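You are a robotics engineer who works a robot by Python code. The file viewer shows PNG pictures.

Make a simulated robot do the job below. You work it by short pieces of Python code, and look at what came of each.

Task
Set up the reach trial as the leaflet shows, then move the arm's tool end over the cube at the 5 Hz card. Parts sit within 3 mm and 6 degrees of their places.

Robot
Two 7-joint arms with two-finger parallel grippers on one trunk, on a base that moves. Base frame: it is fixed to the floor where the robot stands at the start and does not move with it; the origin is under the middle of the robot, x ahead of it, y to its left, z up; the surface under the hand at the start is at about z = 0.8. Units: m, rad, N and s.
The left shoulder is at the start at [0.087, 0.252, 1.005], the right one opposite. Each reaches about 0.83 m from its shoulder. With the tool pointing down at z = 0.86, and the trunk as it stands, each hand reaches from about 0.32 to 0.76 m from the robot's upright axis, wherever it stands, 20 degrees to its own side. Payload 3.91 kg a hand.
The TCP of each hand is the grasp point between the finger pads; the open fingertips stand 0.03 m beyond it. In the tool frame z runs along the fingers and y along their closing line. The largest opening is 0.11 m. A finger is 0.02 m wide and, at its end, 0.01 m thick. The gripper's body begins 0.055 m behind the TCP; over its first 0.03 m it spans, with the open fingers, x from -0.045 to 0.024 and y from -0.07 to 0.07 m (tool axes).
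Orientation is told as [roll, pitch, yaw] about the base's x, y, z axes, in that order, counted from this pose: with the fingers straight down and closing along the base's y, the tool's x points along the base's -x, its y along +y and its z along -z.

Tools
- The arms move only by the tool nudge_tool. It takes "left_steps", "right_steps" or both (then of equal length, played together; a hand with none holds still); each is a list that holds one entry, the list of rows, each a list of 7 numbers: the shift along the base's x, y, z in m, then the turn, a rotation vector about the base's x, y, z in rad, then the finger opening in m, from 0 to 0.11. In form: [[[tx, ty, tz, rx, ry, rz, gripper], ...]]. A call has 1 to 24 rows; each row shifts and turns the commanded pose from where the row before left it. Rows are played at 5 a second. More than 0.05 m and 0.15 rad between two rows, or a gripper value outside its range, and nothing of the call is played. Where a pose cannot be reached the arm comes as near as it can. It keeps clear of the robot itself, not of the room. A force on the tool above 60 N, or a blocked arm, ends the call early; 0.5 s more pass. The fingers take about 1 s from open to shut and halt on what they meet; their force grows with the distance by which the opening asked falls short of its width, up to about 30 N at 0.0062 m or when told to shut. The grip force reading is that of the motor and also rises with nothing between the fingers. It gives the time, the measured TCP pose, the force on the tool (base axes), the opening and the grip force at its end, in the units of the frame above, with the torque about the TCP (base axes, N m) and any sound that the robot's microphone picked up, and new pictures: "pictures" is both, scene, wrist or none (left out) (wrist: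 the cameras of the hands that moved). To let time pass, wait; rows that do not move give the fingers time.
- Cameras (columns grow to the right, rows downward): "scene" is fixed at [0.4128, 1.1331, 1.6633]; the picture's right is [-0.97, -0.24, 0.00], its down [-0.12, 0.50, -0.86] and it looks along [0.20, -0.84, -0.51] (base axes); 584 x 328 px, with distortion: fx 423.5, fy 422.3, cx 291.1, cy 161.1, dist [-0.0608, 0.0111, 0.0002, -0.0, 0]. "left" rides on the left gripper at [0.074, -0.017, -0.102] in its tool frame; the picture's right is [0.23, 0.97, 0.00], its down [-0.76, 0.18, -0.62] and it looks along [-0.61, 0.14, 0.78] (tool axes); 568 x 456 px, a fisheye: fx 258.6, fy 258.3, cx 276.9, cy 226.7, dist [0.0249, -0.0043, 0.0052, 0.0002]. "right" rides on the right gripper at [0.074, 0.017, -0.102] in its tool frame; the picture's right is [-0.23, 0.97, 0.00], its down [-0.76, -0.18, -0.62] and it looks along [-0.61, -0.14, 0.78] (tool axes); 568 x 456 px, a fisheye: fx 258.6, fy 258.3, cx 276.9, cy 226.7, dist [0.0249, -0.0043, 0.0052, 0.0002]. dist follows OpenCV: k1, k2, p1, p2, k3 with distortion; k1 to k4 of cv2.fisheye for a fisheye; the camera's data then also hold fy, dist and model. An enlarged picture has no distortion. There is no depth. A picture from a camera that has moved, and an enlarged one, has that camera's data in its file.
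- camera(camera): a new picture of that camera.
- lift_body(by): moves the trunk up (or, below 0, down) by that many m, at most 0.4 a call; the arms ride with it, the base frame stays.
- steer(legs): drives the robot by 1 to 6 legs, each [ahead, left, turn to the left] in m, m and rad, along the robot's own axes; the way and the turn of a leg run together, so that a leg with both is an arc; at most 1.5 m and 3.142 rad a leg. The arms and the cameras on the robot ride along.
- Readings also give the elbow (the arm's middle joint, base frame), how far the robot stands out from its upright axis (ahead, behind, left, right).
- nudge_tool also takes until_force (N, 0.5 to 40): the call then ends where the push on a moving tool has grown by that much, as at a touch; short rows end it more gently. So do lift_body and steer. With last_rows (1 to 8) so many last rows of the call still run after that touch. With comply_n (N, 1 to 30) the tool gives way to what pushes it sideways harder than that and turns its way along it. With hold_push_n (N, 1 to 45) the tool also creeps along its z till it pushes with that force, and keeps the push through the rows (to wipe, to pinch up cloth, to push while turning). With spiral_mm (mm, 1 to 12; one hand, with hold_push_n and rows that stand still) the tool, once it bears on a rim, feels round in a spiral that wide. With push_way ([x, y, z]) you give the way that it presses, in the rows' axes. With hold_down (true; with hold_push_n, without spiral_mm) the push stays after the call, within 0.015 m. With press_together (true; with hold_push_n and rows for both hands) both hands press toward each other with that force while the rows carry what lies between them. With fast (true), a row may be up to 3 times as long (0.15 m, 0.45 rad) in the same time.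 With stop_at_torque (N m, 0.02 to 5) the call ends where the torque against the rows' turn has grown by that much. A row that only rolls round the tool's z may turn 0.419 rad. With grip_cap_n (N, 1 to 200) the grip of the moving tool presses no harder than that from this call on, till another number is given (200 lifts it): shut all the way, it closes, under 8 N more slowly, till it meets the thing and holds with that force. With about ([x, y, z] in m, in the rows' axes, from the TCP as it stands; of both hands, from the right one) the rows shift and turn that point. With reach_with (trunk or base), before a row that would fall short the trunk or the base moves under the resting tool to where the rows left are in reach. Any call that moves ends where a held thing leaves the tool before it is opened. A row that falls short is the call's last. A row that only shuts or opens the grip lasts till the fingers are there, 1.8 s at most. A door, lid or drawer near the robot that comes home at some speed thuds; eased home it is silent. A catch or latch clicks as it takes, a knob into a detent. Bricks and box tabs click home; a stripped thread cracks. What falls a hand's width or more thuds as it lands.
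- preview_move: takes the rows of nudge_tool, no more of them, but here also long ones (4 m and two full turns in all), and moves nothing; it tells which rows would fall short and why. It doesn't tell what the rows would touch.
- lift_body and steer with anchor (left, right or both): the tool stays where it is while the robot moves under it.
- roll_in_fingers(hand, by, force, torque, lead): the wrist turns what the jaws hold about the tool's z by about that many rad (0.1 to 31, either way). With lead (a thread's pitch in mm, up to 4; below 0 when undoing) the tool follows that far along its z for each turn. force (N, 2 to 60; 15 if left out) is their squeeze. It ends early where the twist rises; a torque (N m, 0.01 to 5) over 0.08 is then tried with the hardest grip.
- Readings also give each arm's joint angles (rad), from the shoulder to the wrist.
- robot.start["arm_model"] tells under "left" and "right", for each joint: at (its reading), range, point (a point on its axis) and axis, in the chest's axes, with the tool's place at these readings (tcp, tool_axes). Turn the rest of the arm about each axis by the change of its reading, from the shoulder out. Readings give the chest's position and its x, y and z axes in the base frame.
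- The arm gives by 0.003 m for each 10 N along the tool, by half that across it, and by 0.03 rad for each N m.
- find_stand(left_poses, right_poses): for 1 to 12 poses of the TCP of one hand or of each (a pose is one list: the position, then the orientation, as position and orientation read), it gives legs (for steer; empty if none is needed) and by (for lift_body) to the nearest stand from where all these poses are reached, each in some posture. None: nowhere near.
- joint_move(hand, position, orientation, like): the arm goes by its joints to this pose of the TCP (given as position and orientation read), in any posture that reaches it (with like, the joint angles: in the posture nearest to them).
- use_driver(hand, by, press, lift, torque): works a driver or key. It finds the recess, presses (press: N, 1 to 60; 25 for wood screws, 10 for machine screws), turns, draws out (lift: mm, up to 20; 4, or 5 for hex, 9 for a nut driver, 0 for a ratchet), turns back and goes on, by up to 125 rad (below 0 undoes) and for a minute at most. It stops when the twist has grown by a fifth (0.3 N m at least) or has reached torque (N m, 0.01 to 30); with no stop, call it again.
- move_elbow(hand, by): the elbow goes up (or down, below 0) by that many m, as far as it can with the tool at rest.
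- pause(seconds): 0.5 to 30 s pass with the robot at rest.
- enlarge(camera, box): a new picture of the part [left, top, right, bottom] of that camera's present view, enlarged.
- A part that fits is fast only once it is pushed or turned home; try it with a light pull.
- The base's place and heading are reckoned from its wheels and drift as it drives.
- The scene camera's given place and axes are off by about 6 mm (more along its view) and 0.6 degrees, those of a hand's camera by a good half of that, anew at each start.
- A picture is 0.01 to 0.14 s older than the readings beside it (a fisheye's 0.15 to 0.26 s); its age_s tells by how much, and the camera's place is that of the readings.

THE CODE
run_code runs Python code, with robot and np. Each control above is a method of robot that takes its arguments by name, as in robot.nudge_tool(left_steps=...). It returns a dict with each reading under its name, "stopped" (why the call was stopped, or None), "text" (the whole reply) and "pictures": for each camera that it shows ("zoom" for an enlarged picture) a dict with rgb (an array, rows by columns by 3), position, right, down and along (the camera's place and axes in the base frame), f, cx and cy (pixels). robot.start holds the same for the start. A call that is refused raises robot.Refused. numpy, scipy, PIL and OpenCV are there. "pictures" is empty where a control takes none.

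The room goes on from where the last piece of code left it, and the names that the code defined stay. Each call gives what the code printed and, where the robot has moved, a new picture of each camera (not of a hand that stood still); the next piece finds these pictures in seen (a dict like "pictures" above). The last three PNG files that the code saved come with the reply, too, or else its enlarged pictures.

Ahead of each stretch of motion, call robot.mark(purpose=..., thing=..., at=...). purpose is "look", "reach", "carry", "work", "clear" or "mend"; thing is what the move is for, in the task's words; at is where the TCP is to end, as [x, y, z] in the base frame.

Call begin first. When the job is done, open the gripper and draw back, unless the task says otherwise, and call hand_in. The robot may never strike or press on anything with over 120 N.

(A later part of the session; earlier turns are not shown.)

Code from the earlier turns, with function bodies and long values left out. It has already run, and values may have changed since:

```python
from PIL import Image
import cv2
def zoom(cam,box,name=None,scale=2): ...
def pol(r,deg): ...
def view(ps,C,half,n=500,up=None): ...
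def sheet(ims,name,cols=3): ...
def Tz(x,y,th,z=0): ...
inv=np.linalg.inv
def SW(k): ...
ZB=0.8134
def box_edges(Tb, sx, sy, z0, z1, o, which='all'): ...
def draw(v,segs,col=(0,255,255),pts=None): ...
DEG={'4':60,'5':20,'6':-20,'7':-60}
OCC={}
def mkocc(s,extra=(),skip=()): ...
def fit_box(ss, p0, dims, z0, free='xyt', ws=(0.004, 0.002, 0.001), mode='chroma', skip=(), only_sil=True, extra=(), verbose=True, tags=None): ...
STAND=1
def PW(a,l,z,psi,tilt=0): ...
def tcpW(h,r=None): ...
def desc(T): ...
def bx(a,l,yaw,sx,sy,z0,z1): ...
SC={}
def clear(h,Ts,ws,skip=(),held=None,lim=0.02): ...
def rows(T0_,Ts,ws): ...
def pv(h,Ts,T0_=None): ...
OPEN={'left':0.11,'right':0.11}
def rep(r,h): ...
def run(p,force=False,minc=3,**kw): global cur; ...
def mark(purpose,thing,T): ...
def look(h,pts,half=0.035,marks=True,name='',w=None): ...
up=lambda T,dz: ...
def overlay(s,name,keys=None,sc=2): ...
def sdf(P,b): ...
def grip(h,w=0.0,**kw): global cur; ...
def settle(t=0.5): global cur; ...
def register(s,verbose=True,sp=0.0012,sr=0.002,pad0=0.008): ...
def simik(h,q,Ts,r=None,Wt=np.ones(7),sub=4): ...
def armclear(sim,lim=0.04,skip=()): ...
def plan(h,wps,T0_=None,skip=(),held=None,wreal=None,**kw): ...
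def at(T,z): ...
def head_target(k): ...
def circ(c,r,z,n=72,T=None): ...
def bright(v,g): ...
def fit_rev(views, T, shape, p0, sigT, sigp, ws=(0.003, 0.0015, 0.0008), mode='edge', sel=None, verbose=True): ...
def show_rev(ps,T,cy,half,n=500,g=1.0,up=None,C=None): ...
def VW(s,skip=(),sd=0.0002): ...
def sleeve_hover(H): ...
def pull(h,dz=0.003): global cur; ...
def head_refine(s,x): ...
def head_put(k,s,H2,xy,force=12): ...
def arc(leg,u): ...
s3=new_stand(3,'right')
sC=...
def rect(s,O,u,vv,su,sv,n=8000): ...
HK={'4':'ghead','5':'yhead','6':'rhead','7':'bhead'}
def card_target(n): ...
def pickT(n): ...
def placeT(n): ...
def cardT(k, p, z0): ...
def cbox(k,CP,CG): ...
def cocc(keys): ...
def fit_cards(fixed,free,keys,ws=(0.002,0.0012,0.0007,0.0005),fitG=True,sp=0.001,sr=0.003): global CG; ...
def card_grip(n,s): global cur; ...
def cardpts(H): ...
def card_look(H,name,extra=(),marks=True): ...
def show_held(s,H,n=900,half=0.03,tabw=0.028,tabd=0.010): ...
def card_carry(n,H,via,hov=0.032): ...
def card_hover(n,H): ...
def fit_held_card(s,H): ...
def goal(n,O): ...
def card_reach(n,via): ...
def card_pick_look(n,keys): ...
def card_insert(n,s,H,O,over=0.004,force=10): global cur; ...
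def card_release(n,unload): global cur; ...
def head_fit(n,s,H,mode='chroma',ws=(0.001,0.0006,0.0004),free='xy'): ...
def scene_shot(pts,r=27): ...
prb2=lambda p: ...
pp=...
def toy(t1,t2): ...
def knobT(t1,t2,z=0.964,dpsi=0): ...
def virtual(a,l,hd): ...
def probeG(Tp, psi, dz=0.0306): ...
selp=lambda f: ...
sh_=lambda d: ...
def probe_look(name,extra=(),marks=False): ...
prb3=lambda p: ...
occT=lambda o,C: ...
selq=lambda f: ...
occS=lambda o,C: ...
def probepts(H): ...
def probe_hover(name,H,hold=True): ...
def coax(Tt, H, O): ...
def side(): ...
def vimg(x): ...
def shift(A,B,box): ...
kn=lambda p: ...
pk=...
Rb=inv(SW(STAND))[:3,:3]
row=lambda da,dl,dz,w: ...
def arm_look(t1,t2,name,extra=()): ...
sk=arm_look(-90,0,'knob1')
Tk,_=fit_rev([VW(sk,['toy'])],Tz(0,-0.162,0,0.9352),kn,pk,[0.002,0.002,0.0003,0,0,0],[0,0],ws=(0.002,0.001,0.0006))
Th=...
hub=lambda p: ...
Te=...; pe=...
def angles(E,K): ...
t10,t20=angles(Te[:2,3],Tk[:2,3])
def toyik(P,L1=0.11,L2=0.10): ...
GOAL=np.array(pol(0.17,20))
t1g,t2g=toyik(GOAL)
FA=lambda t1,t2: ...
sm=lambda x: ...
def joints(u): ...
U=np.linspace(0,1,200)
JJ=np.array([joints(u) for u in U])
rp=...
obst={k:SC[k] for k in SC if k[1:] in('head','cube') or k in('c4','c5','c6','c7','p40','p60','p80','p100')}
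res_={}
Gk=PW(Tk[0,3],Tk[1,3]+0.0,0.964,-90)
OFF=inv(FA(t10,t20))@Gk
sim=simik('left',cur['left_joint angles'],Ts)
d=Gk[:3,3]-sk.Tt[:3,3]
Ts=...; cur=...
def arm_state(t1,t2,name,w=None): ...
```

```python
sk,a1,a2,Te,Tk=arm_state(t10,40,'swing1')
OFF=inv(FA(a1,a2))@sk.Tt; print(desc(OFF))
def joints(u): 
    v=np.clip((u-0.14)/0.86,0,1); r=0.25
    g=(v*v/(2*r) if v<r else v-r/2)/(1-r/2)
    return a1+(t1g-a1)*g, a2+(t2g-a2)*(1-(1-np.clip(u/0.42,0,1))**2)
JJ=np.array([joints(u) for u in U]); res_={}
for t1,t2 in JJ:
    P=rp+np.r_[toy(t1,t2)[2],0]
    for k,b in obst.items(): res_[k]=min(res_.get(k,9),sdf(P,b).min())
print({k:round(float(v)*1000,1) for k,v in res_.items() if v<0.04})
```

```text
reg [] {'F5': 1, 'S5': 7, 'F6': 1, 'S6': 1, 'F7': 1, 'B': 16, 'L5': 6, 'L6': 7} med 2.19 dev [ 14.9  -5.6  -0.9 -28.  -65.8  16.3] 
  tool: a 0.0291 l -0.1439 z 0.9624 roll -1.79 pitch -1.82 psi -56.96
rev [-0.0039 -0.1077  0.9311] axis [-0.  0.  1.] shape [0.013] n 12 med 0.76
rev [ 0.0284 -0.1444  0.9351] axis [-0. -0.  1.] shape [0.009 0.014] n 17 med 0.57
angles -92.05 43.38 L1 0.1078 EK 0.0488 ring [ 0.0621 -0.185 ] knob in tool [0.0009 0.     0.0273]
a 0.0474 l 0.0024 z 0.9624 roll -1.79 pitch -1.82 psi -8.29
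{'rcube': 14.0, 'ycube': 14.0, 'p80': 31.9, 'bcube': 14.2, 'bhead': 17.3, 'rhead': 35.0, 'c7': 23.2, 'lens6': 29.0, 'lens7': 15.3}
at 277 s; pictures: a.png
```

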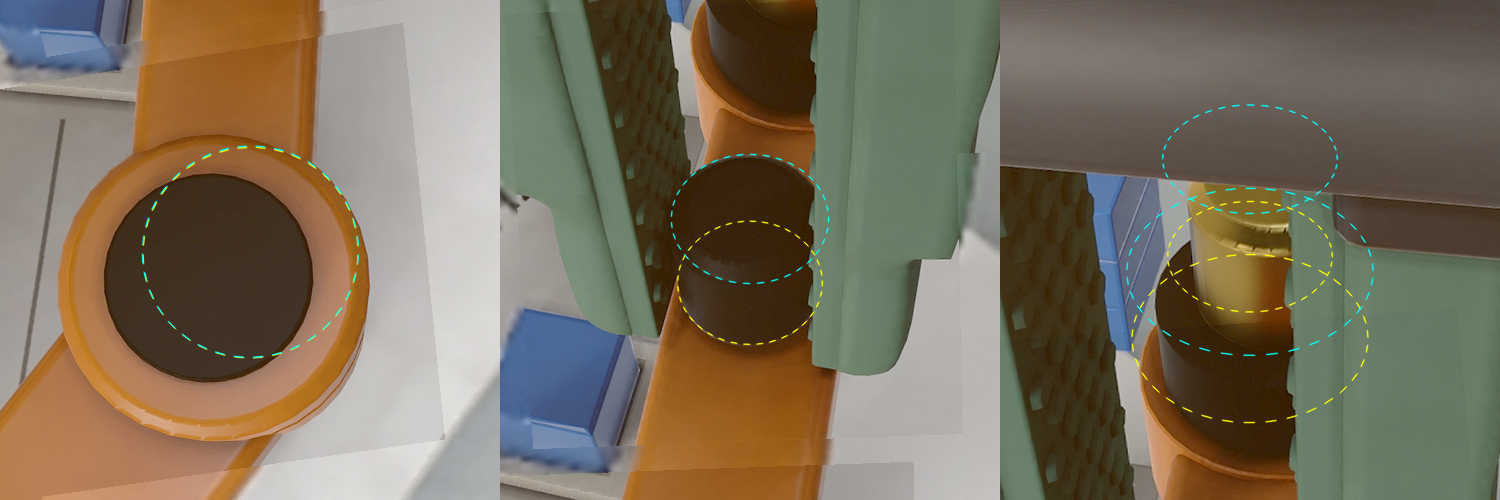

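```python
settle(); rep(cur,'left'); print(cur['left_mean force'])
sk,a1,a2,Te,Tk=arm_state(t10,40,'swing1')
OFF=inv(FA(a1,a2))@sk.Tt; print(desc(OFF))
JJ=np.array([joints(u) for u in U]); res_={}
for t1,t2 in JJ:
    P=rp+np.r_[toy(t1,t2)[2],0]
    for k,b in obst.items(): res_[k]=min(res_.get(k,9),sdf(P,b).min())
print({k:round(float(v)*1000,1) for k,v in res_.items() if v<0.04})
```

```text
stopped: None | a 0.0266 l -0.1515 z 0.9642 roll 0.29 pitch 0.29 psi -53.82 | F [0.3, 0.2, 1.8] Tq [0.04, -0.02, -0.05] w 0.0179 gf 17.7 
  q [2.002, 0.298, -1.564, 1.826, 1.567, -1.583, 1.072] elbow [0.13  0.137 1.151]
[0.36, 0.34, 3.08]
reg ['6', 'l4', 'l5', 'l6'] {'F4': 4, 'F5': 3, 'S5': 13, 'F6': 2, 'S6': 13, 'B': 27, 'L4': 2, 'L5': 7, 'L6': 7} med 0.49 dev [0.9 4.3 1.8 1.5 5.3 0.2] 
  tool: a 0.0306 l -0.1521 z 0.9642 roll 0.32 pitch 0.47 psi -53.73
rev [-0.0017 -0.1105  0.931 ] axis [ 0. -0.  1.] shape [0.013] n 28 med 0.04
rev [ 0.0309 -0.1518  0.9354] axis [-0.  0.  1.] shape [0.009 0.014] n 16 med 0.36
angles -90.89 39.22 L1 0.1105 EK 0.0526 ring [ 0.0603 -0.1884] knob in tool [-0.0001  0.0003  0.0288]
a 0.0531 l -0.0008 z 0.9642 roll 0.32 pitch 0.47 psi -2.06
{'rcube': 14.0, 'ycube': 14.0, 'p80': 30.5, 'bcube': 14.2, 'bhead': 15.7, 'rhead': 35.0, 'c7': 21.4, 'lens6': 29.0, 'lens7': 13.5}
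at 278 s; pictures: scene, a.png
```

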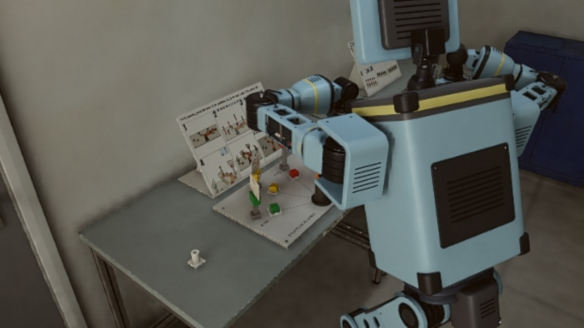

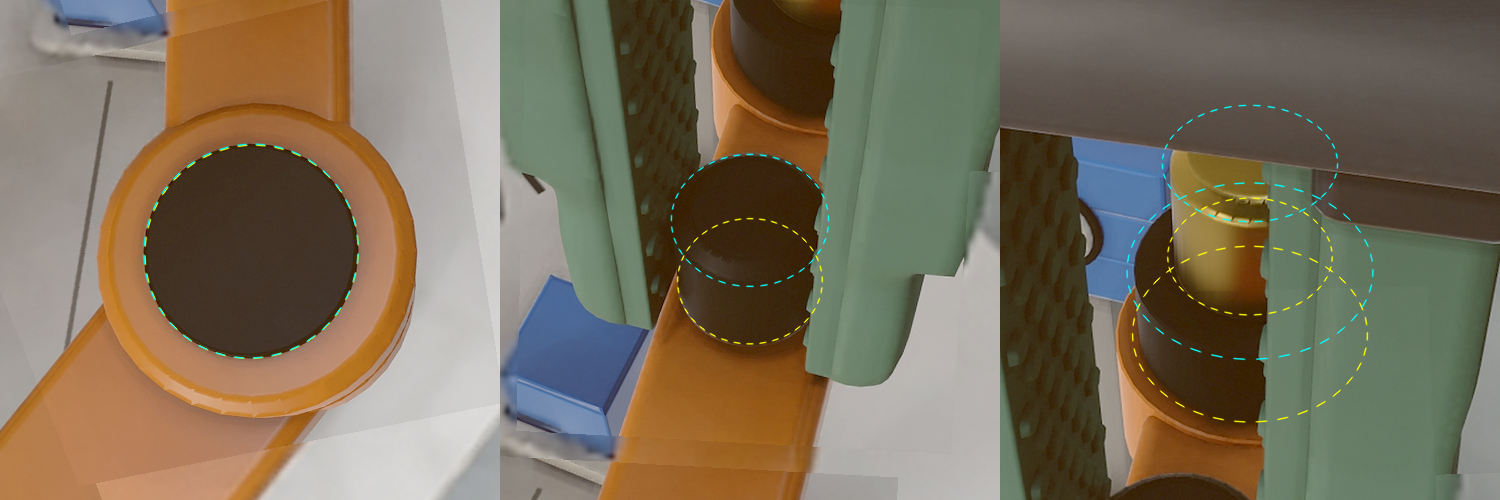

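```python
hd=JJ.sum(1); JJ2=JJ[JJ[:,0]<=t1g-2.0]; hd=JJ2.sum(1)
KK=np.array([toy(*j)[1] for j in JJ2]); c=np.r_[0,np.cumsum(np.maximum(np.linalg.norm(np.diff(KK,axis=0),axis=1)/0.012,np.abs(np.diff(hd))/6.0))]
n=int(np.ceil(c[-1]))+1; v=np.ones(n); v[0]=0.6; v[-1]=0.5; cs=np.cumsum(v)/v.sum()*c[-1]; print(n)
Js=np.stack([np.interp(cs,c,JJ2[:,0]),np.interp(cs,c,JJ2[:,1])],1)
Ts=[up(FA(*j)@OFF,0.0011*min(1,(i+1)/3)) for i,j in enumerate(Js)]
R_=rows(sk.Tt,Ts,[0.0]*n); print(robot.preview_move(left_steps=[R_])['text'])
cur=robot.nudge_tool(left_steps=[R_],until_force=15); rep(cur,'left'); settle(); print(cur['left_mean force'],'want',desc(Ts[-1]),Js[-1])
if True:
    sk,a1,a2,Te,Tk=arm_state(*Js[-1],'swing2'); print('ring - goal',np.round((toy(a1,a2)[2]-GOAL)*1000,1))
    overlay(sk,'ov.png',keys=[k for k in SC if not k.startswith(('toy','knob','sleeve','leaf'))])
```

```text
21
every row is in reach
stopped: None | a 0.1320 l 0.0147 z 0.9627 roll -0.17 pitch 0.17 psi 53.95 | F [1.7, -0.1, -0.3] Tq [-0.02, -0.02, 0.12] w 0.0179 gf 17.5 
  q [1.99, 0.862, -1.548, 2.039, 1.564, -1.58, 2.602] elbow [0.13  0.326 1.153]
  >> left joints allow a turn about the tool's z of: [5.585, -0.349]
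  >> heard: click
[1.34, -0.51, 0.14] want a 0.1361 l 0.0131 z 0.9653 roll 0.32 pitch 0.47 psi 53.87 [-16.0699  71.9955]
reg ['6', 'E', 'D', 'l4', 'l6'] {'F4': 1, 'F6': 10, 'S6': 14, 'B': 28, 'L4': 7, 'L7': 4} med 0.46 dev [-4.3  2.5 -0.5  0.1  2.   1.5] 
  tool: a 0.1356 l 0.0145 z 0.9645 roll 0.01 pitch 0.39 psi 53.94
rev [ 0.1064 -0.0296  0.931 ] axis [0. 0. 1.] shape [0.013] n 28 med 0.12
rev [0.1353 0.0146 0.9354] axis [ 0. -0.  1.] shape [0.009 0.014] n 16 med 0.22
angles -15.53 72.37 L1 0.1104 EK 0.0527 ring [0.1607 0.0543] knob in tool [-0.0001  0.0003  0.0291]
ring - goal [ 0.9 -3.9]
at 287 s; pictures: scene, left, a.png, ov.png
```

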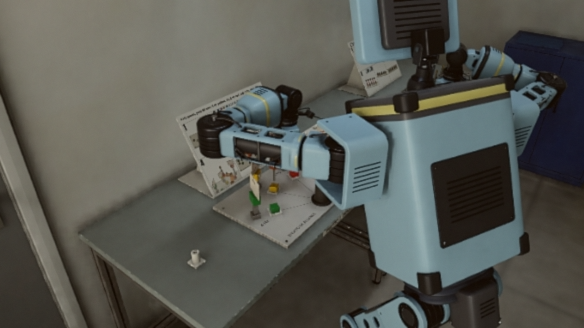

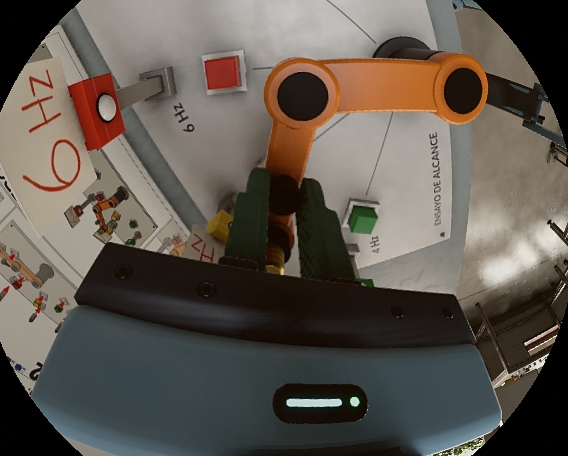

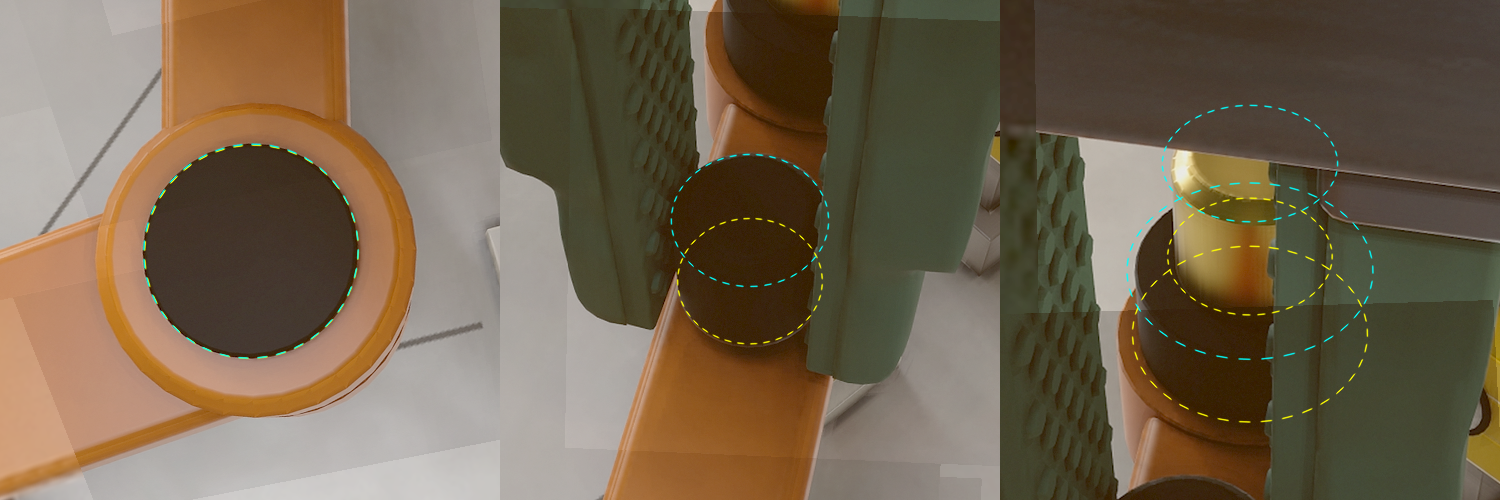

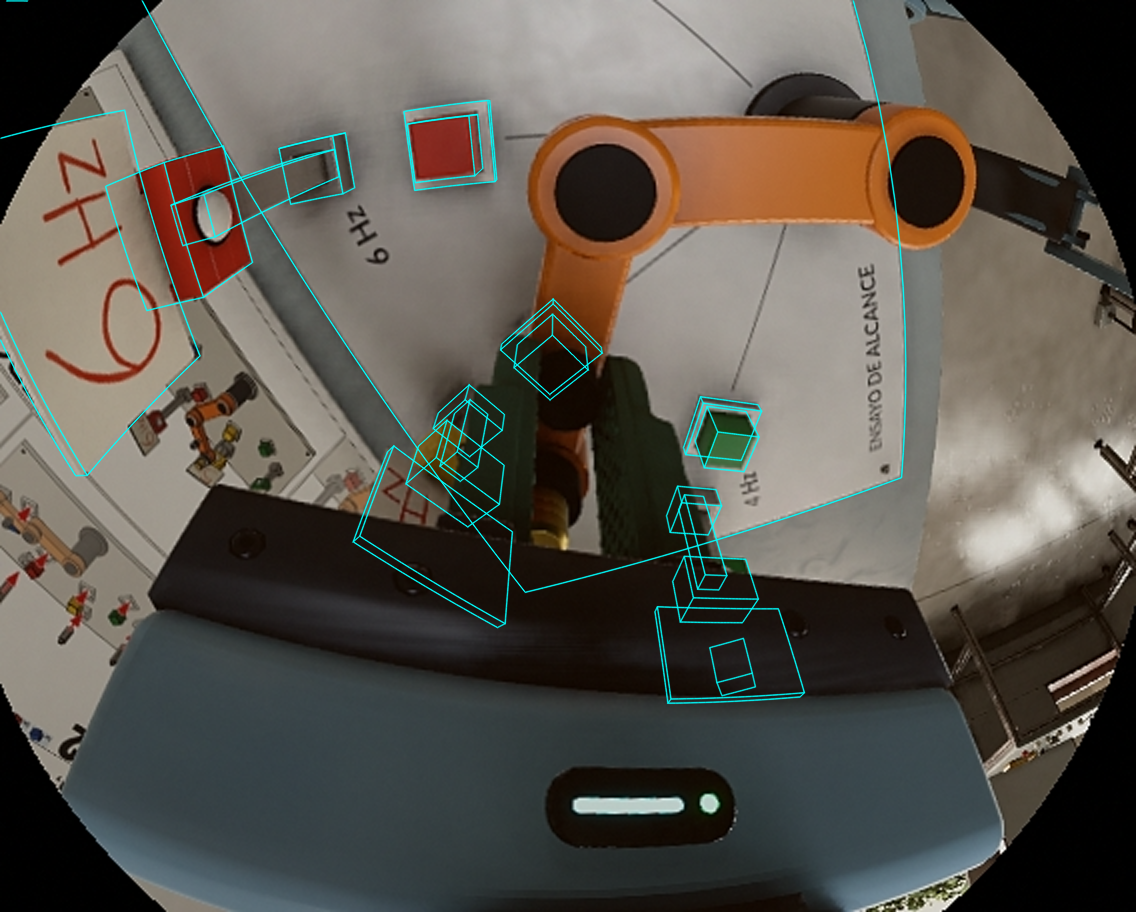

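```python
sS=scene_shot([[0.16,0.058,0.85],[0.16,-0.1,0.87]],27)
v=bright(view(sS.ps(),[0.16,0.058,0.85],0.04,800,up=[0,0,1.]),1.6)
draw(v,[(np.r_[GOAL,0.838],np.r_[GOAL,0.90])]); 
sr9=look('right',[[0.118,-0.204,0.92,0.07],[0.16,0.058,0.86,0.04],[0.085,-0.147,0.83,0.03]],name='R_end'); register(sr9,sp=0.005,sr=0.01,pad0=0.012)
v2=bright(view(sr9.ps(),[0.118,-0.204,0.9],0.1,800,up=[0,0,1.]),1.6)
draw(v2,[(e[1],e[2]) for b in [(card_target('7'),0.002,0.076,0,0.056),(head_target('bhead'),0.024,0.04,0,0.03)] for e in box_edges(*b,sr9.T[:3,3])])
sheet([v,v2],'a.png',2)
Image.fromarray(cv2.resize(sr9.raw['rgb'],None,fx=2,fy=2,interpolation=cv2.INTER_CUBIC)).save('b.png')
```

```text
reg ['l6', 'l7'] {'F6': 3, 'S6': 13, 'F7': 5, 'S7': 13, 'B': 12, 'L5': 7, 'L6': 8, 'L7': 8} med 0.21 dev [ 1.6  1.5  3.1 -0.3  0.5 -0. ] 
  tool: a -0.2123 l -0.4796 z 1.0520 roll -0.21 pitch -0.16 psi -20.18
at 287 s; pictures: a.png, b.png
```

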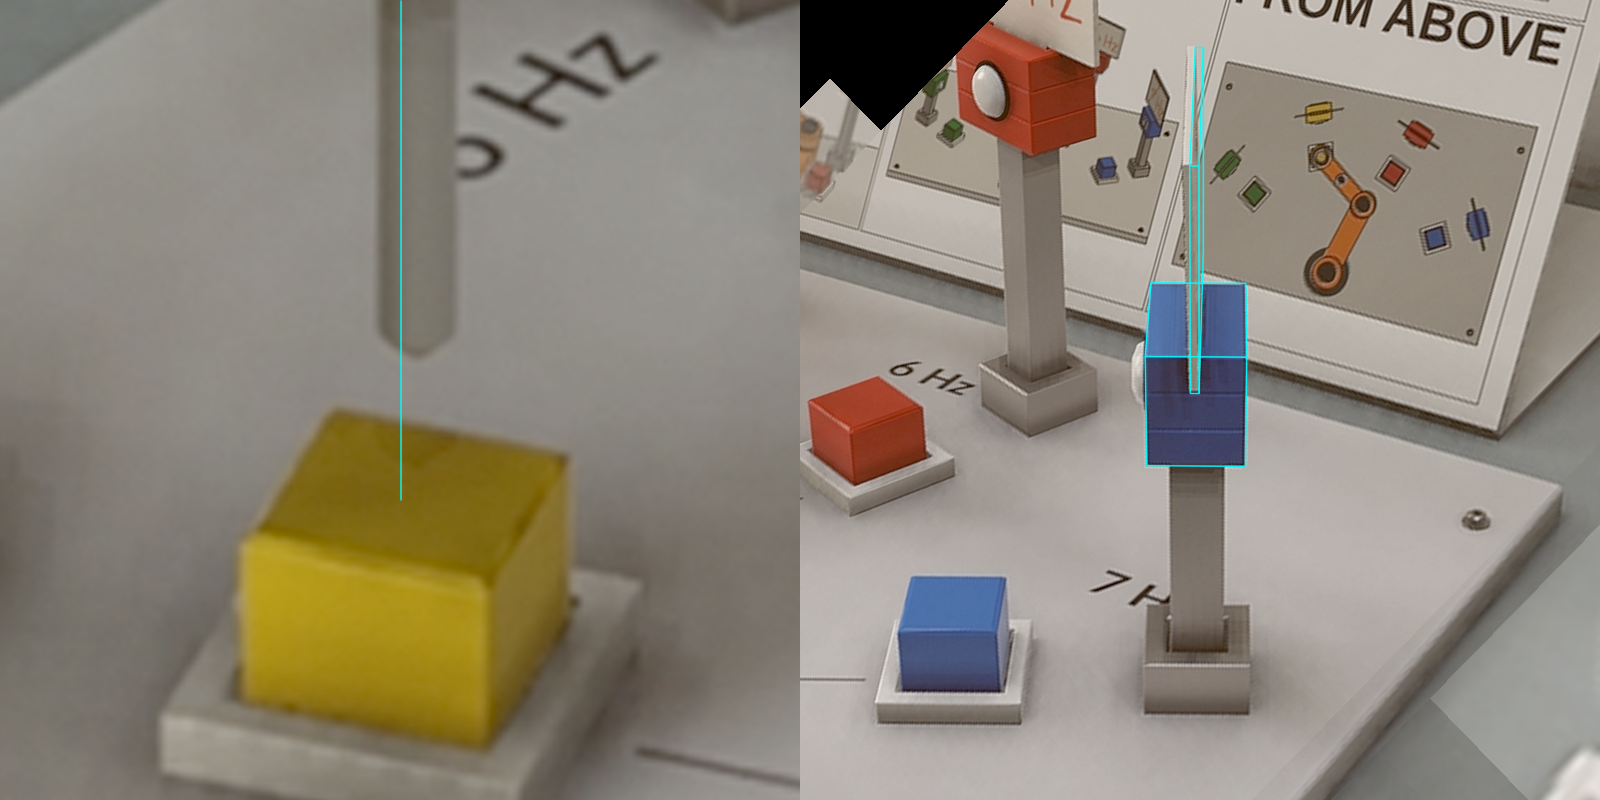

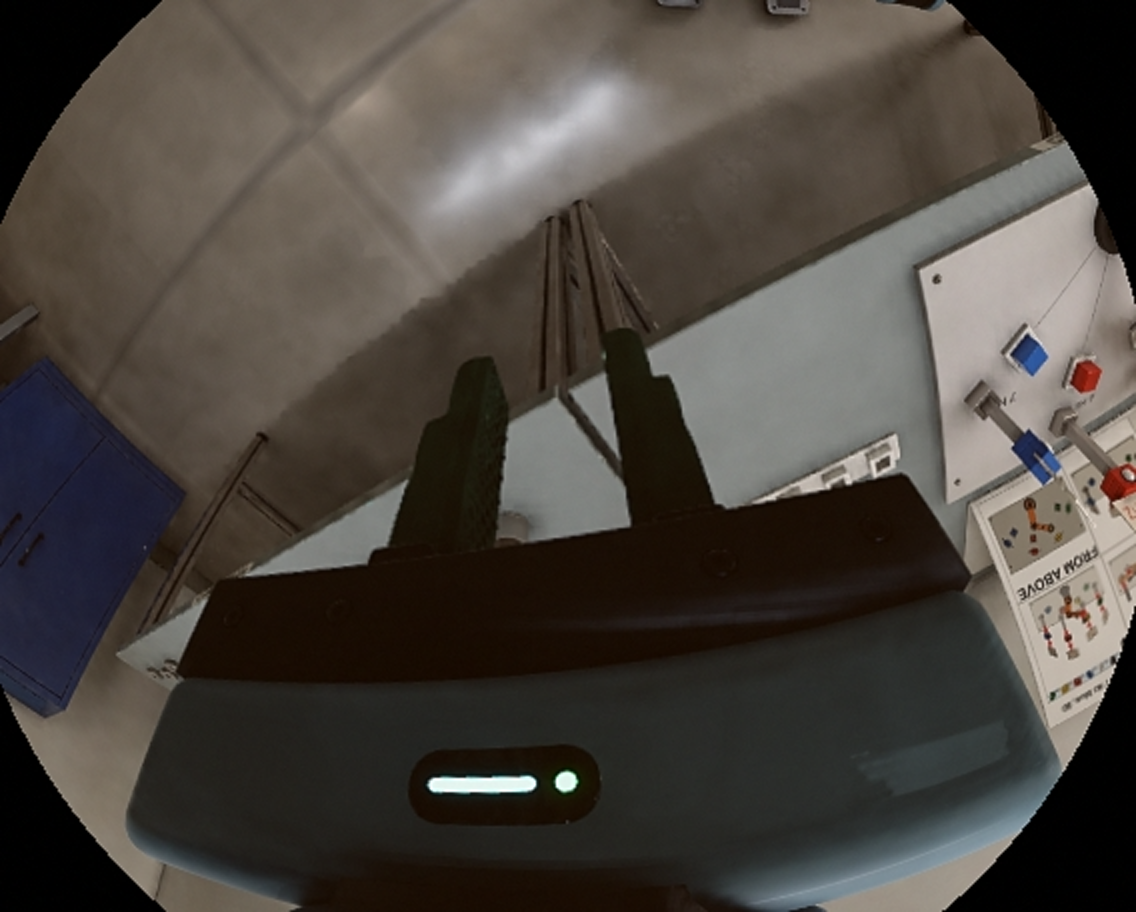

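```python
keepO=OCC.pop('toy')
for x in (sC,s3):
    fit_box([x],(*GOAL,np.radians(20)),(0.025,0.025,0.025),ZB,'xyt',ws=(0.002,0.001,0.0006),skip=['ycube'],tags='t')
xs_,bs_=fit_box([sS],(*GOAL,np.radians(20)),(0.025,0.025,0.025),ZB,'xy',ws=(0.002,0.001,0.0006),skip=['ycube'],tags='tv')
OCC['toy']=keepO
def ring_fit(s,R1):
    shp=lambda p:[(0.0178,-0.0315,-0.0137),(0.0149,-0.0135,-0.002),(pp[1],0,pp[2])]
    E,K,_=toy(a1,a2); ex=[bx(*K,0,0.019,0.019,0.93,0.952),bx(*(E+0.4*(R1-E)),a1+a2,0.08,0.026,0.905,0.927)]
    T,_=fit_rev([(s.ps(),s.T,mkocc(s,ex,skip=['toy']),0.0002)],Tz(*R1,0,0.9425),shp,[0.],[0.002,0.002,0.0002,0,0,0],[0],ws=(0.002,0.001,0.0006))
    return T,show_rev(s.ps(),T,shp(0),0.03,700,g=1.7,up=[0,0,1.])
def shaft_fit(sS,R1):
    shp=lambda p:[(0.004,-0.0843,-0.045)]
    T,_=fit_rev([(sS.ps(),sS.T,None,0.0002)],Tz(*R1,0,0.9425),shp,[0.],[0.003,0.003,0.0,0,0,0],[0],ws=(0.003,0.001,0.0006),sel=lambda f:f[1]=='s')
    return T,show_rev(sS.ps(),T,shp(0),0.04,700,g=1.7,up=[0,0,1.],C=[*GOAL,0.855])
R1=toy(a1,a2)[2]; Tr_,v1=ring_fit(sk,R1); Ts_,v2=shaft_fit(sS,R1)
draw(v2,[(e[1],e[2]) for e in box_edges(*bs_,sS.T[:3,3])])
vd=np.r_[GOAL,0]-sS.T[:3,3]; rt=np.array([vd[1],-vd[0]]); rt/=np.linalg.norm(rt); print('scene right',rt)
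print('scene: shaft-cube along right %.2f'%(1000*rt@(Ts_[:2,3]-xs_[:2])),'| wrist ring-goal',np.round((Tr_[:2,3]-GOAL)*1000,1),'along right %.2f'%(1000*rt@(Tr_[:2,3]-GOAL)))
sheet([v1,v2],'a.png',2)
```

```text
[0.1597 0.0578] 20.1 [0.025  0.025  0.025  0.8128] n 11 med 0.06
[0.1597 0.0578] 19.9 [0.025  0.025  0.025  0.8128] n 11 med 0.09
[0.1594 0.0573] 20.0 [0.025  0.025  0.025  0.8128] n 16 med 0.03
rev [0.1615 0.0537 0.9425] axis [-0.  0.  1.] shape [0.] n 7 med 0.19
rev [0.1612 0.0539 0.9425] axis [-0. -0.  1.] shape [0.] n 14 med 0.42
scene right [-0.7743 -0.6329]
scene: shaft-cube along right 0.84 | wrist ring-goal [ 1.8 -4.4] along right 1.44
at 287 s; pictures: a.png
```

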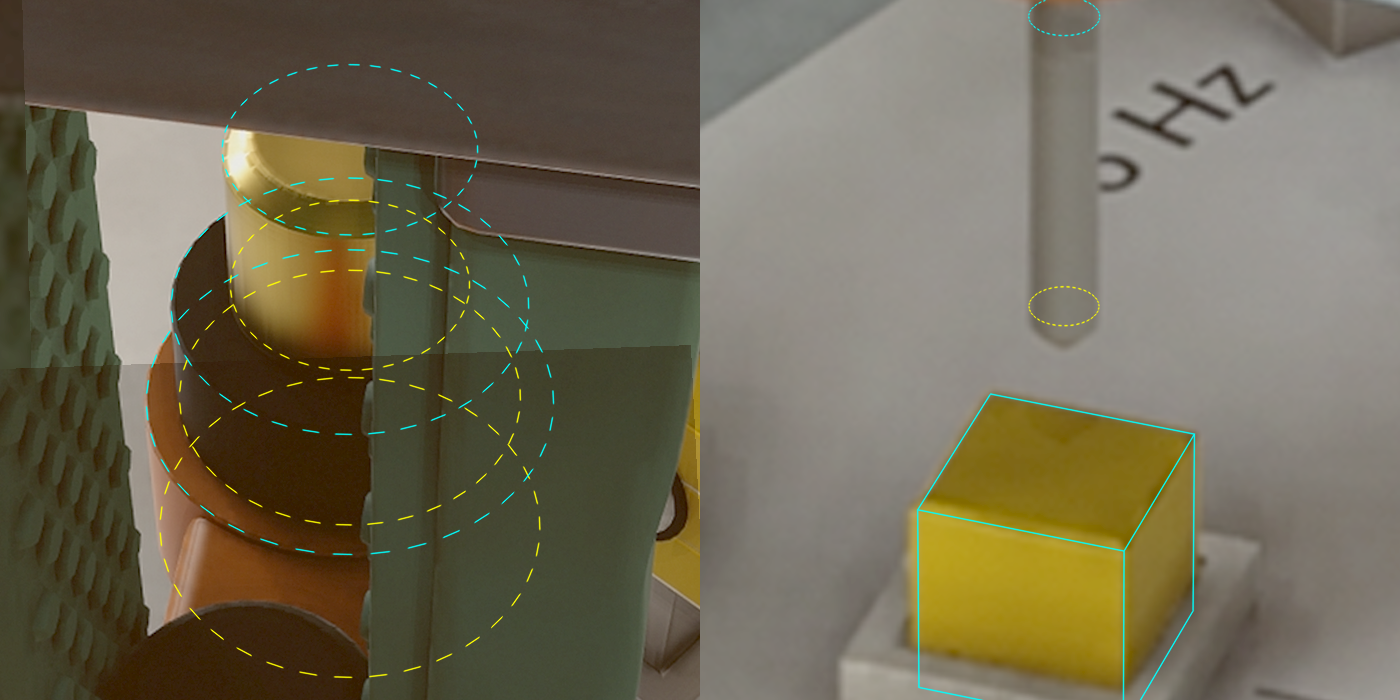

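```python
CUBE=np.array([0.1597,0.0580])
b1,b2=toyik(Tr_[:2,3]); g1,g2=toyik(CUBE); print(b1,b2,g1,g2)
OFF=inv(FA(b1,b2))@sk.Tt
Ts=[FA(b1+(g1-b1)*u,b2+(g2-b2)*u)@OFF for u in (0.6,1.0)]
cur=robot.nudge_tool(left_steps=[rows(sk.Tt,Ts,[0.0]*2)]); rep(cur,'left'); settle(); print(cur['left_mean force'])
def end_check(name,w=None):
    global sk,a1,a2,Tr_,sS
    sk,a1,a2,Te,Tk=arm_state(g1,g2,name,w); R1=toy(a1,a2)[2]; sS=scene_shot([[0.16,0.058,0.85]],27)
    Tr_,v1=ring_fit(sk,R1); Ts_,v2=shaft_fit(sS,R1); draw(v2,[(np.r_[CUBE,0.8378],np.r_[CUBE,0.9])],(255,0,255))
    print('hub+knob - cube',np.round((R1-CUBE)*1000,1),'| ring - cube',np.round((Tr_[:2,3]-CUBE)*1000,1),'| scene across %.2f'%(1000*rt@(Ts_[:2,3]-CUBE)))
    sheet([v1,v2],'b.png',2)
end_check('swing3')
```

```text
-15.535800569150569 71.79523281140719 -14.096895805562992 72.08290928233725
stopped: None | a 0.1330 l 0.0181 z 0.9651 roll 0.00 pitch 0.29 psi 55.50 | F [2.0, -0.4, 0.3] Tq [0.01, 0.04, 0.06] w 0.0179 gf 17.5 
  q [2.007, 0.873, -1.569, 2.047, 1.571, -1.567, 2.627] elbow [0.13  0.325 1.156]
  >> left joints allow a turn about the tool's z of: [5.585, -0.349]
  >> heard: click
[1.29, -0.95, -0.14]
reg ['6', 'E', 'D', 'l4'] {'F4': 1, 'S5': 1, 'F6': 10, 'S6': 13, 'B': 28, 'L4': 7, 'L7': 3} med 0.52 dev [-4.1  1.9 -1.1  1.2  1.7  0.7] 
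  tool: a 0.1348 l 0.0175 z 0.9645 roll -0.04 pitch 0.36 psi 55.40
rev [ 0.1068 -0.0272  0.931 ] axis [ 0. -0.  1.] shape [0.013] n 28 med 0.09
rev [0.1345 0.0176 0.9354] axis [-0. -0.  1.] shape [0.009 0.014] n 16 med 0.21
angles -14.31 72.64 L1 0.1102 EK 0.0527 ring [0.1591 0.0579] knob in tool [-0.0001  0.0003  0.0291]
rev [0.1597 0.0576 0.9425] axis [ 0. -0.  1.] shape [0.] n 7 med 0.21
rev [0.1597 0.0574 0.9425] axis [-0. -0.  1.] shape [0.] n 14 med 0.53
hub+knob - cube [-0.6 -0.1] | ring - cube [ 0.  -0.4] | scene across 0.35
at 288 s; pictures: scene, left, a.png, b.png
```

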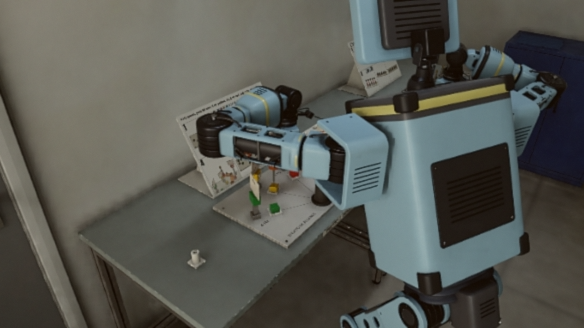

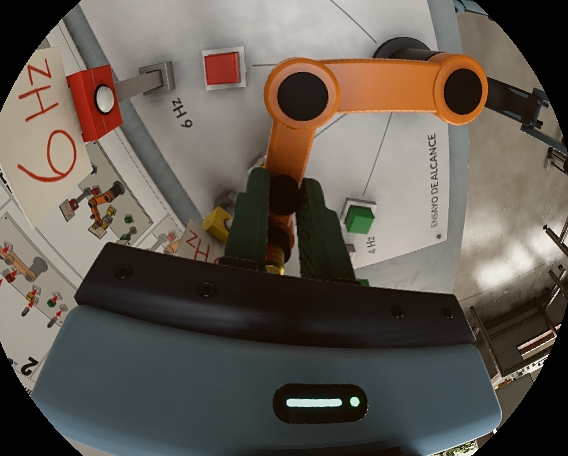

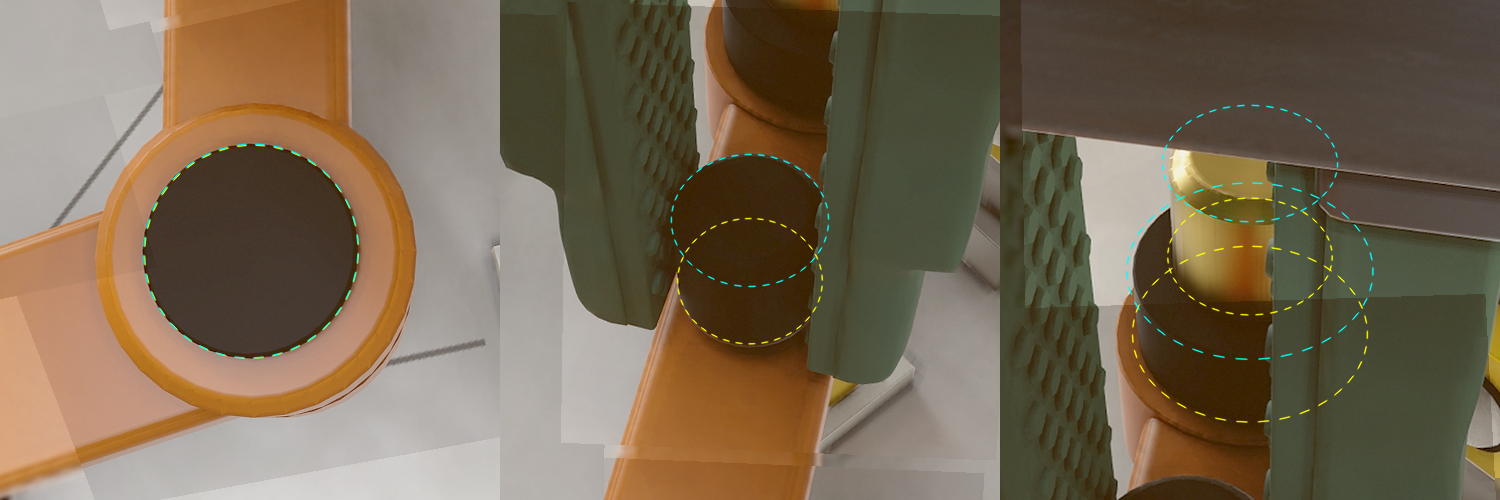

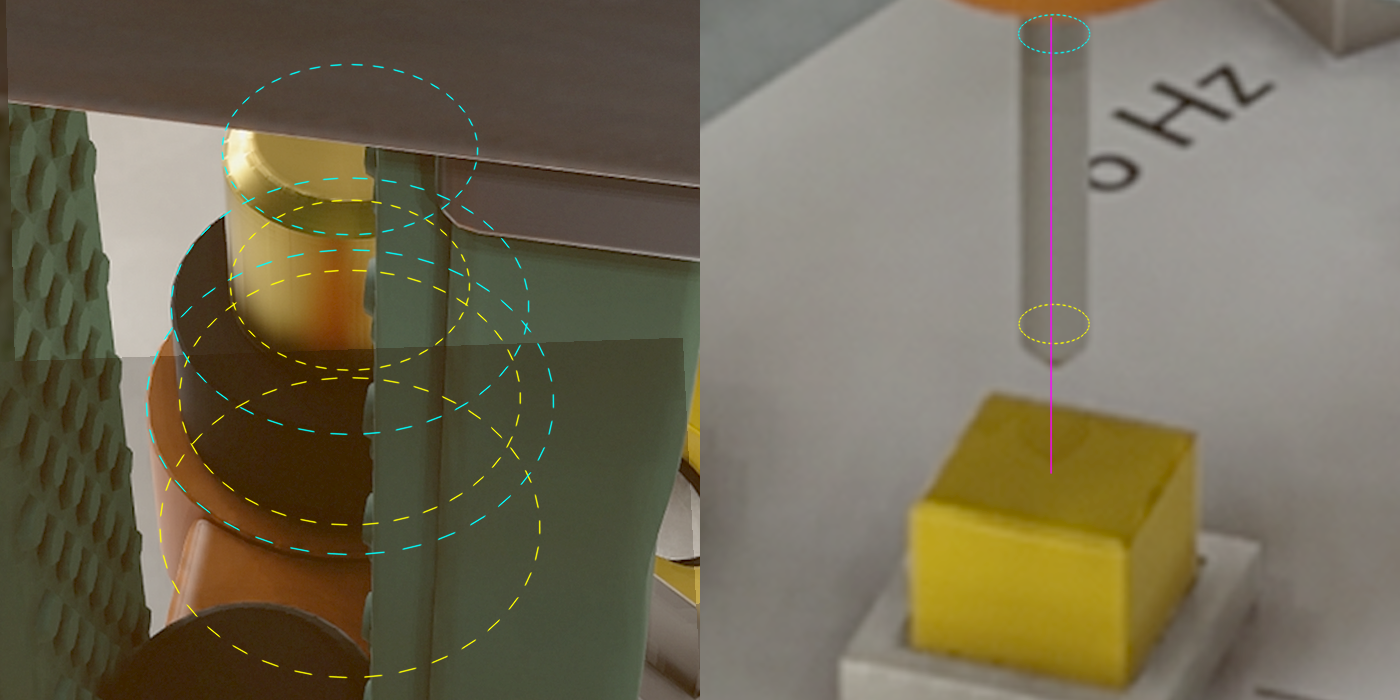

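```python
Tout=PW(-0.03,0.20,1.07,30)
mark('clear',"the arm's knob",Tout)
grip('left',0.044); settle(); end_check('released',w=1)
p=plan('left',[(up(tcpW('left'),0.075),0.044),(Tout,0.044)],skip=('toybase','toyup','toyel','toyfore','toyring','knob','sleeve'),rc=0.03)
```

```text
stopped: None | a 0.1322 l 0.0174 z 0.9661 roll 0.00 pitch 0.29 psi 55.50 | F [-0.2, -0.1, -1.1] Tq [0.0, 0.01, 0.01] w 0.044 gf 0.1 
  q [2.011, 0.871, -1.569, 2.046, 1.573, -1.569, 2.625] elbow [0.13  0.325 1.156]
  >> left joints allow a turn about the tool's z of: [5.585, -0.349]
reg ['6', 'E', 'D'] {'F4': 1, 'F6': 10, 'S6': 14, 'B': 25, 'L4': 7, 'L7': 3} med 0.46 dev [-4.5  3.3 -0.5 -0.1  1.   1. ] 
  tool: a 0.1351 l 0.0176 z 0.9655 roll -0.01 pitch 0.41 psi 55.42
rev [ 0.107  -0.0272  0.931 ] axis [ 0. -0.  1.] shape [0.013] n 28 med 0.09
rev [0.1347 0.0176 0.9355] axis [0. 0. 1.] shape [0.009 0.014] n 32 med 0.25
angles -14.25 72.50 L1 0.1104 EK 0.0527 ring [0.1592 0.058 ] knob in tool [-0.      0.0003  0.03  ]
rev [0.16   0.0575 0.9424] axis [-0.  0.  1.] shape [0.] n 28 med 0.40
rev [0.1598 0.0573 0.9425] axis [ 0. -0.  1.] shape [0.] n 14 med 0.56
hub+knob - cube [-0.5 -0. ] | ring - cube [ 0.3 -0.5] | scene across 0.34
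8 rows; left hand would fall short: row 6, 7, 8 (row 6: joint 4 at its end (1 is at the shoulder); short by 0.033 m and 0.052 rad; the last pose is in reach with the trunk moved by -0.15 m; with reach_with the robot looks for a place from which the rows are in reach) ; clearance {} arm {} elbow end [0.002 0.502 1.177] tight joints {4: 0.0}
at 289 s; pictures: scene, left, a.png, b.png
```

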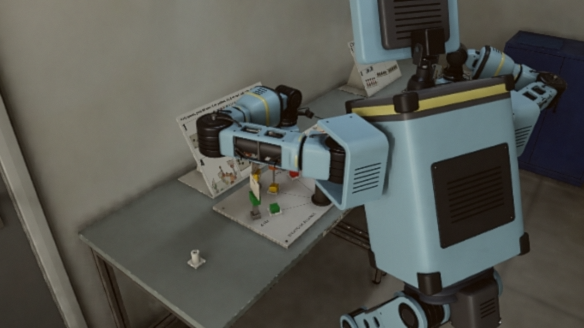

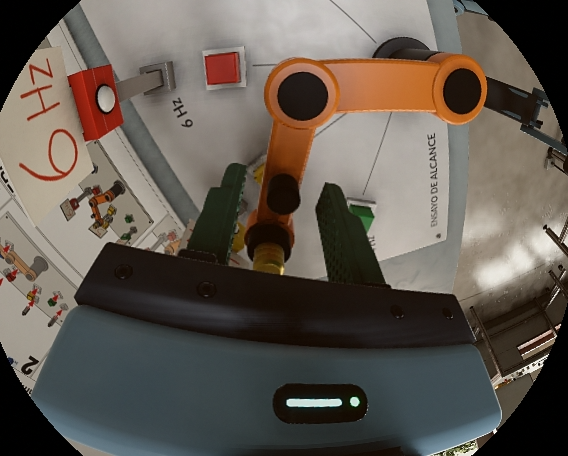

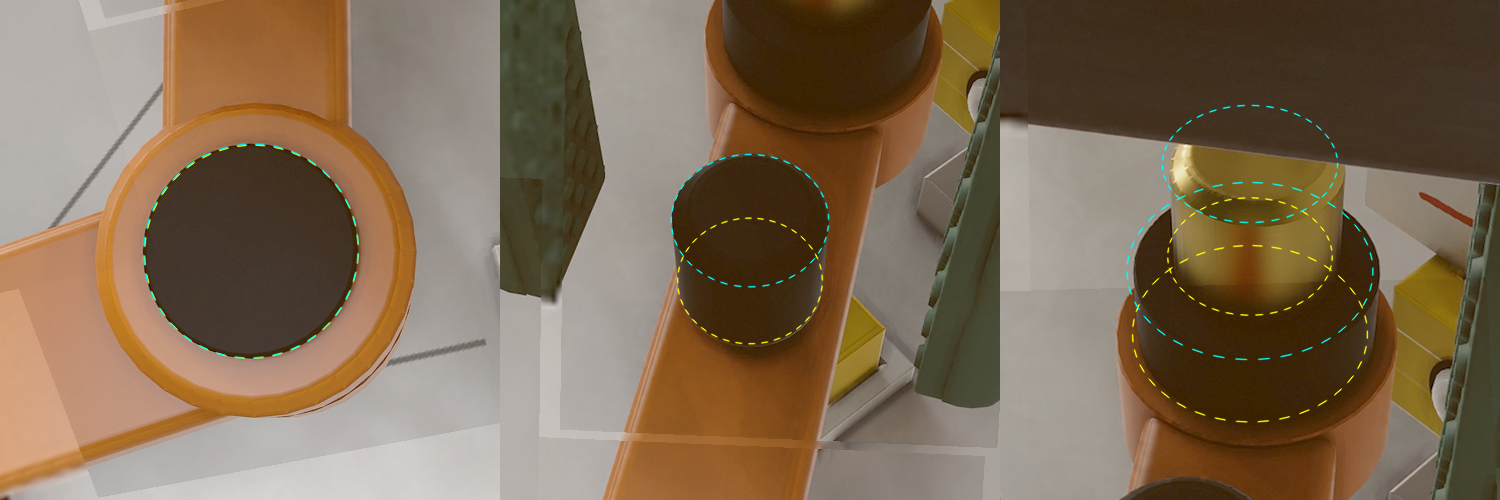

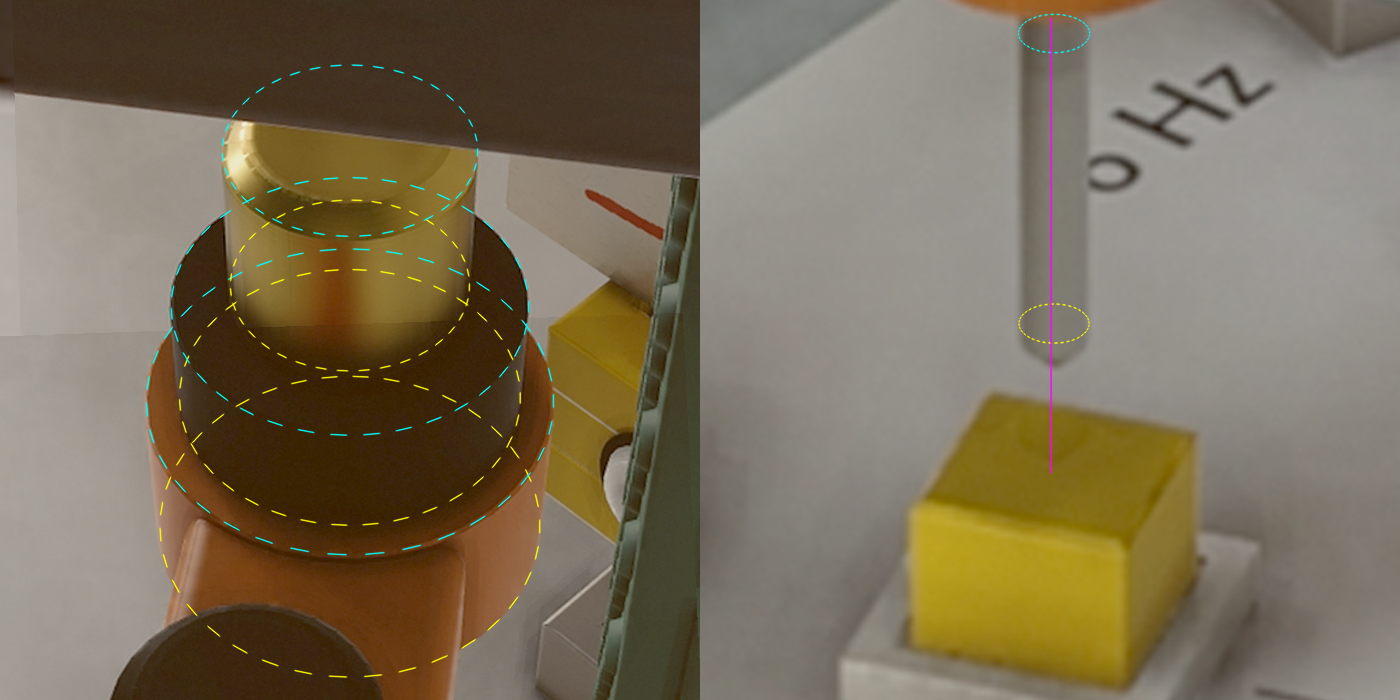

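```python
E,K,R=toy(-14.1,72.1)
SC.update(toyup=bx(*E/2,-14.1,0.11,0.032,0.885,0.912),toyel=bx(*E,0,0.044,0.044,0.885,0.932),toyfore=bx(*(E+R)/2,58,0.1,0.026,0.91,0.93),toyring=bx(*R,58,0.038,0.038,0.91,0.931),knob=bx(*K,58,0.019,0.019,0.93,0.953),sleeve=bx(*R,58,0.03,0.03,0.929,0.962))
Tout=PW(0.085,0.02,1.125,8)
mark('clear',"the arm's knob",Tout)
p=plan('left',[(up(tcpW('left'),0.07),0.06),(Tout,0.075)],rc=0.025)
if run(p):
    settle(0.7)
    pts=[[*card_target(n)[:3,3],0.05] for n in '4567']+[[*pol(0.17,DEG[n]),0.83,0.025] for n in '4567']+[[*R,0.94,0.025],[*pol(0.235,20),0.83,0.03]]
    sF=look('left',pts,name='final'); register(sF); overlay(sF,'ov.png',keys=[k for k in SC if not k.startswith(('toy','knob','sleeve','leaf','crack','prack'))])
    z=zoom('scene',[225,110,355,225],'b.png',2)
```

```text
9 rows; every row is in reach ; clearance {'fing/knob': (11.8, 0), 'fing/toyfore': (16.5, 0)} arm {} elbow end [0.126 0.311 1.222] tight joints {}
stopped: None | a 0.0840 l 0.0218 z 1.1239 roll -0.06 pitch -0.29 psi 7.94 | F [0.0, 0.8, -0.3] Tq [0.0, 0.01, 0.02] w 0.0748 gf 0.0 
  q [2.3, 0.817, -1.396, 2.068, 1.937, -1.806, 1.934] elbow [0.124 0.316 1.23 ]
  >> left joints allow a turn about the tool's z of: [4.887, -1.047]
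reg ['4', '7', 'E', 'D', 'C', 'l4', 'l5', 'l7'] {'F4': 5, 'S4': 12, 'F5': 5, 'F6': 1, 'S6': 9, 'F7': 10, 'S7': 14, 'B': 42, 'L4': 8, 'L5': 7, 'L7': 8} med 0.51 dev [-0.5  4.6  1.3  0.8  0.2 -1.2] 
  tool: a 0.0871 l 0.0214 z 1.1242 roll -0.16 pitch -0.12 psi 7.97
at 293 s; pictures: scene, left, ov.png, b.png
```

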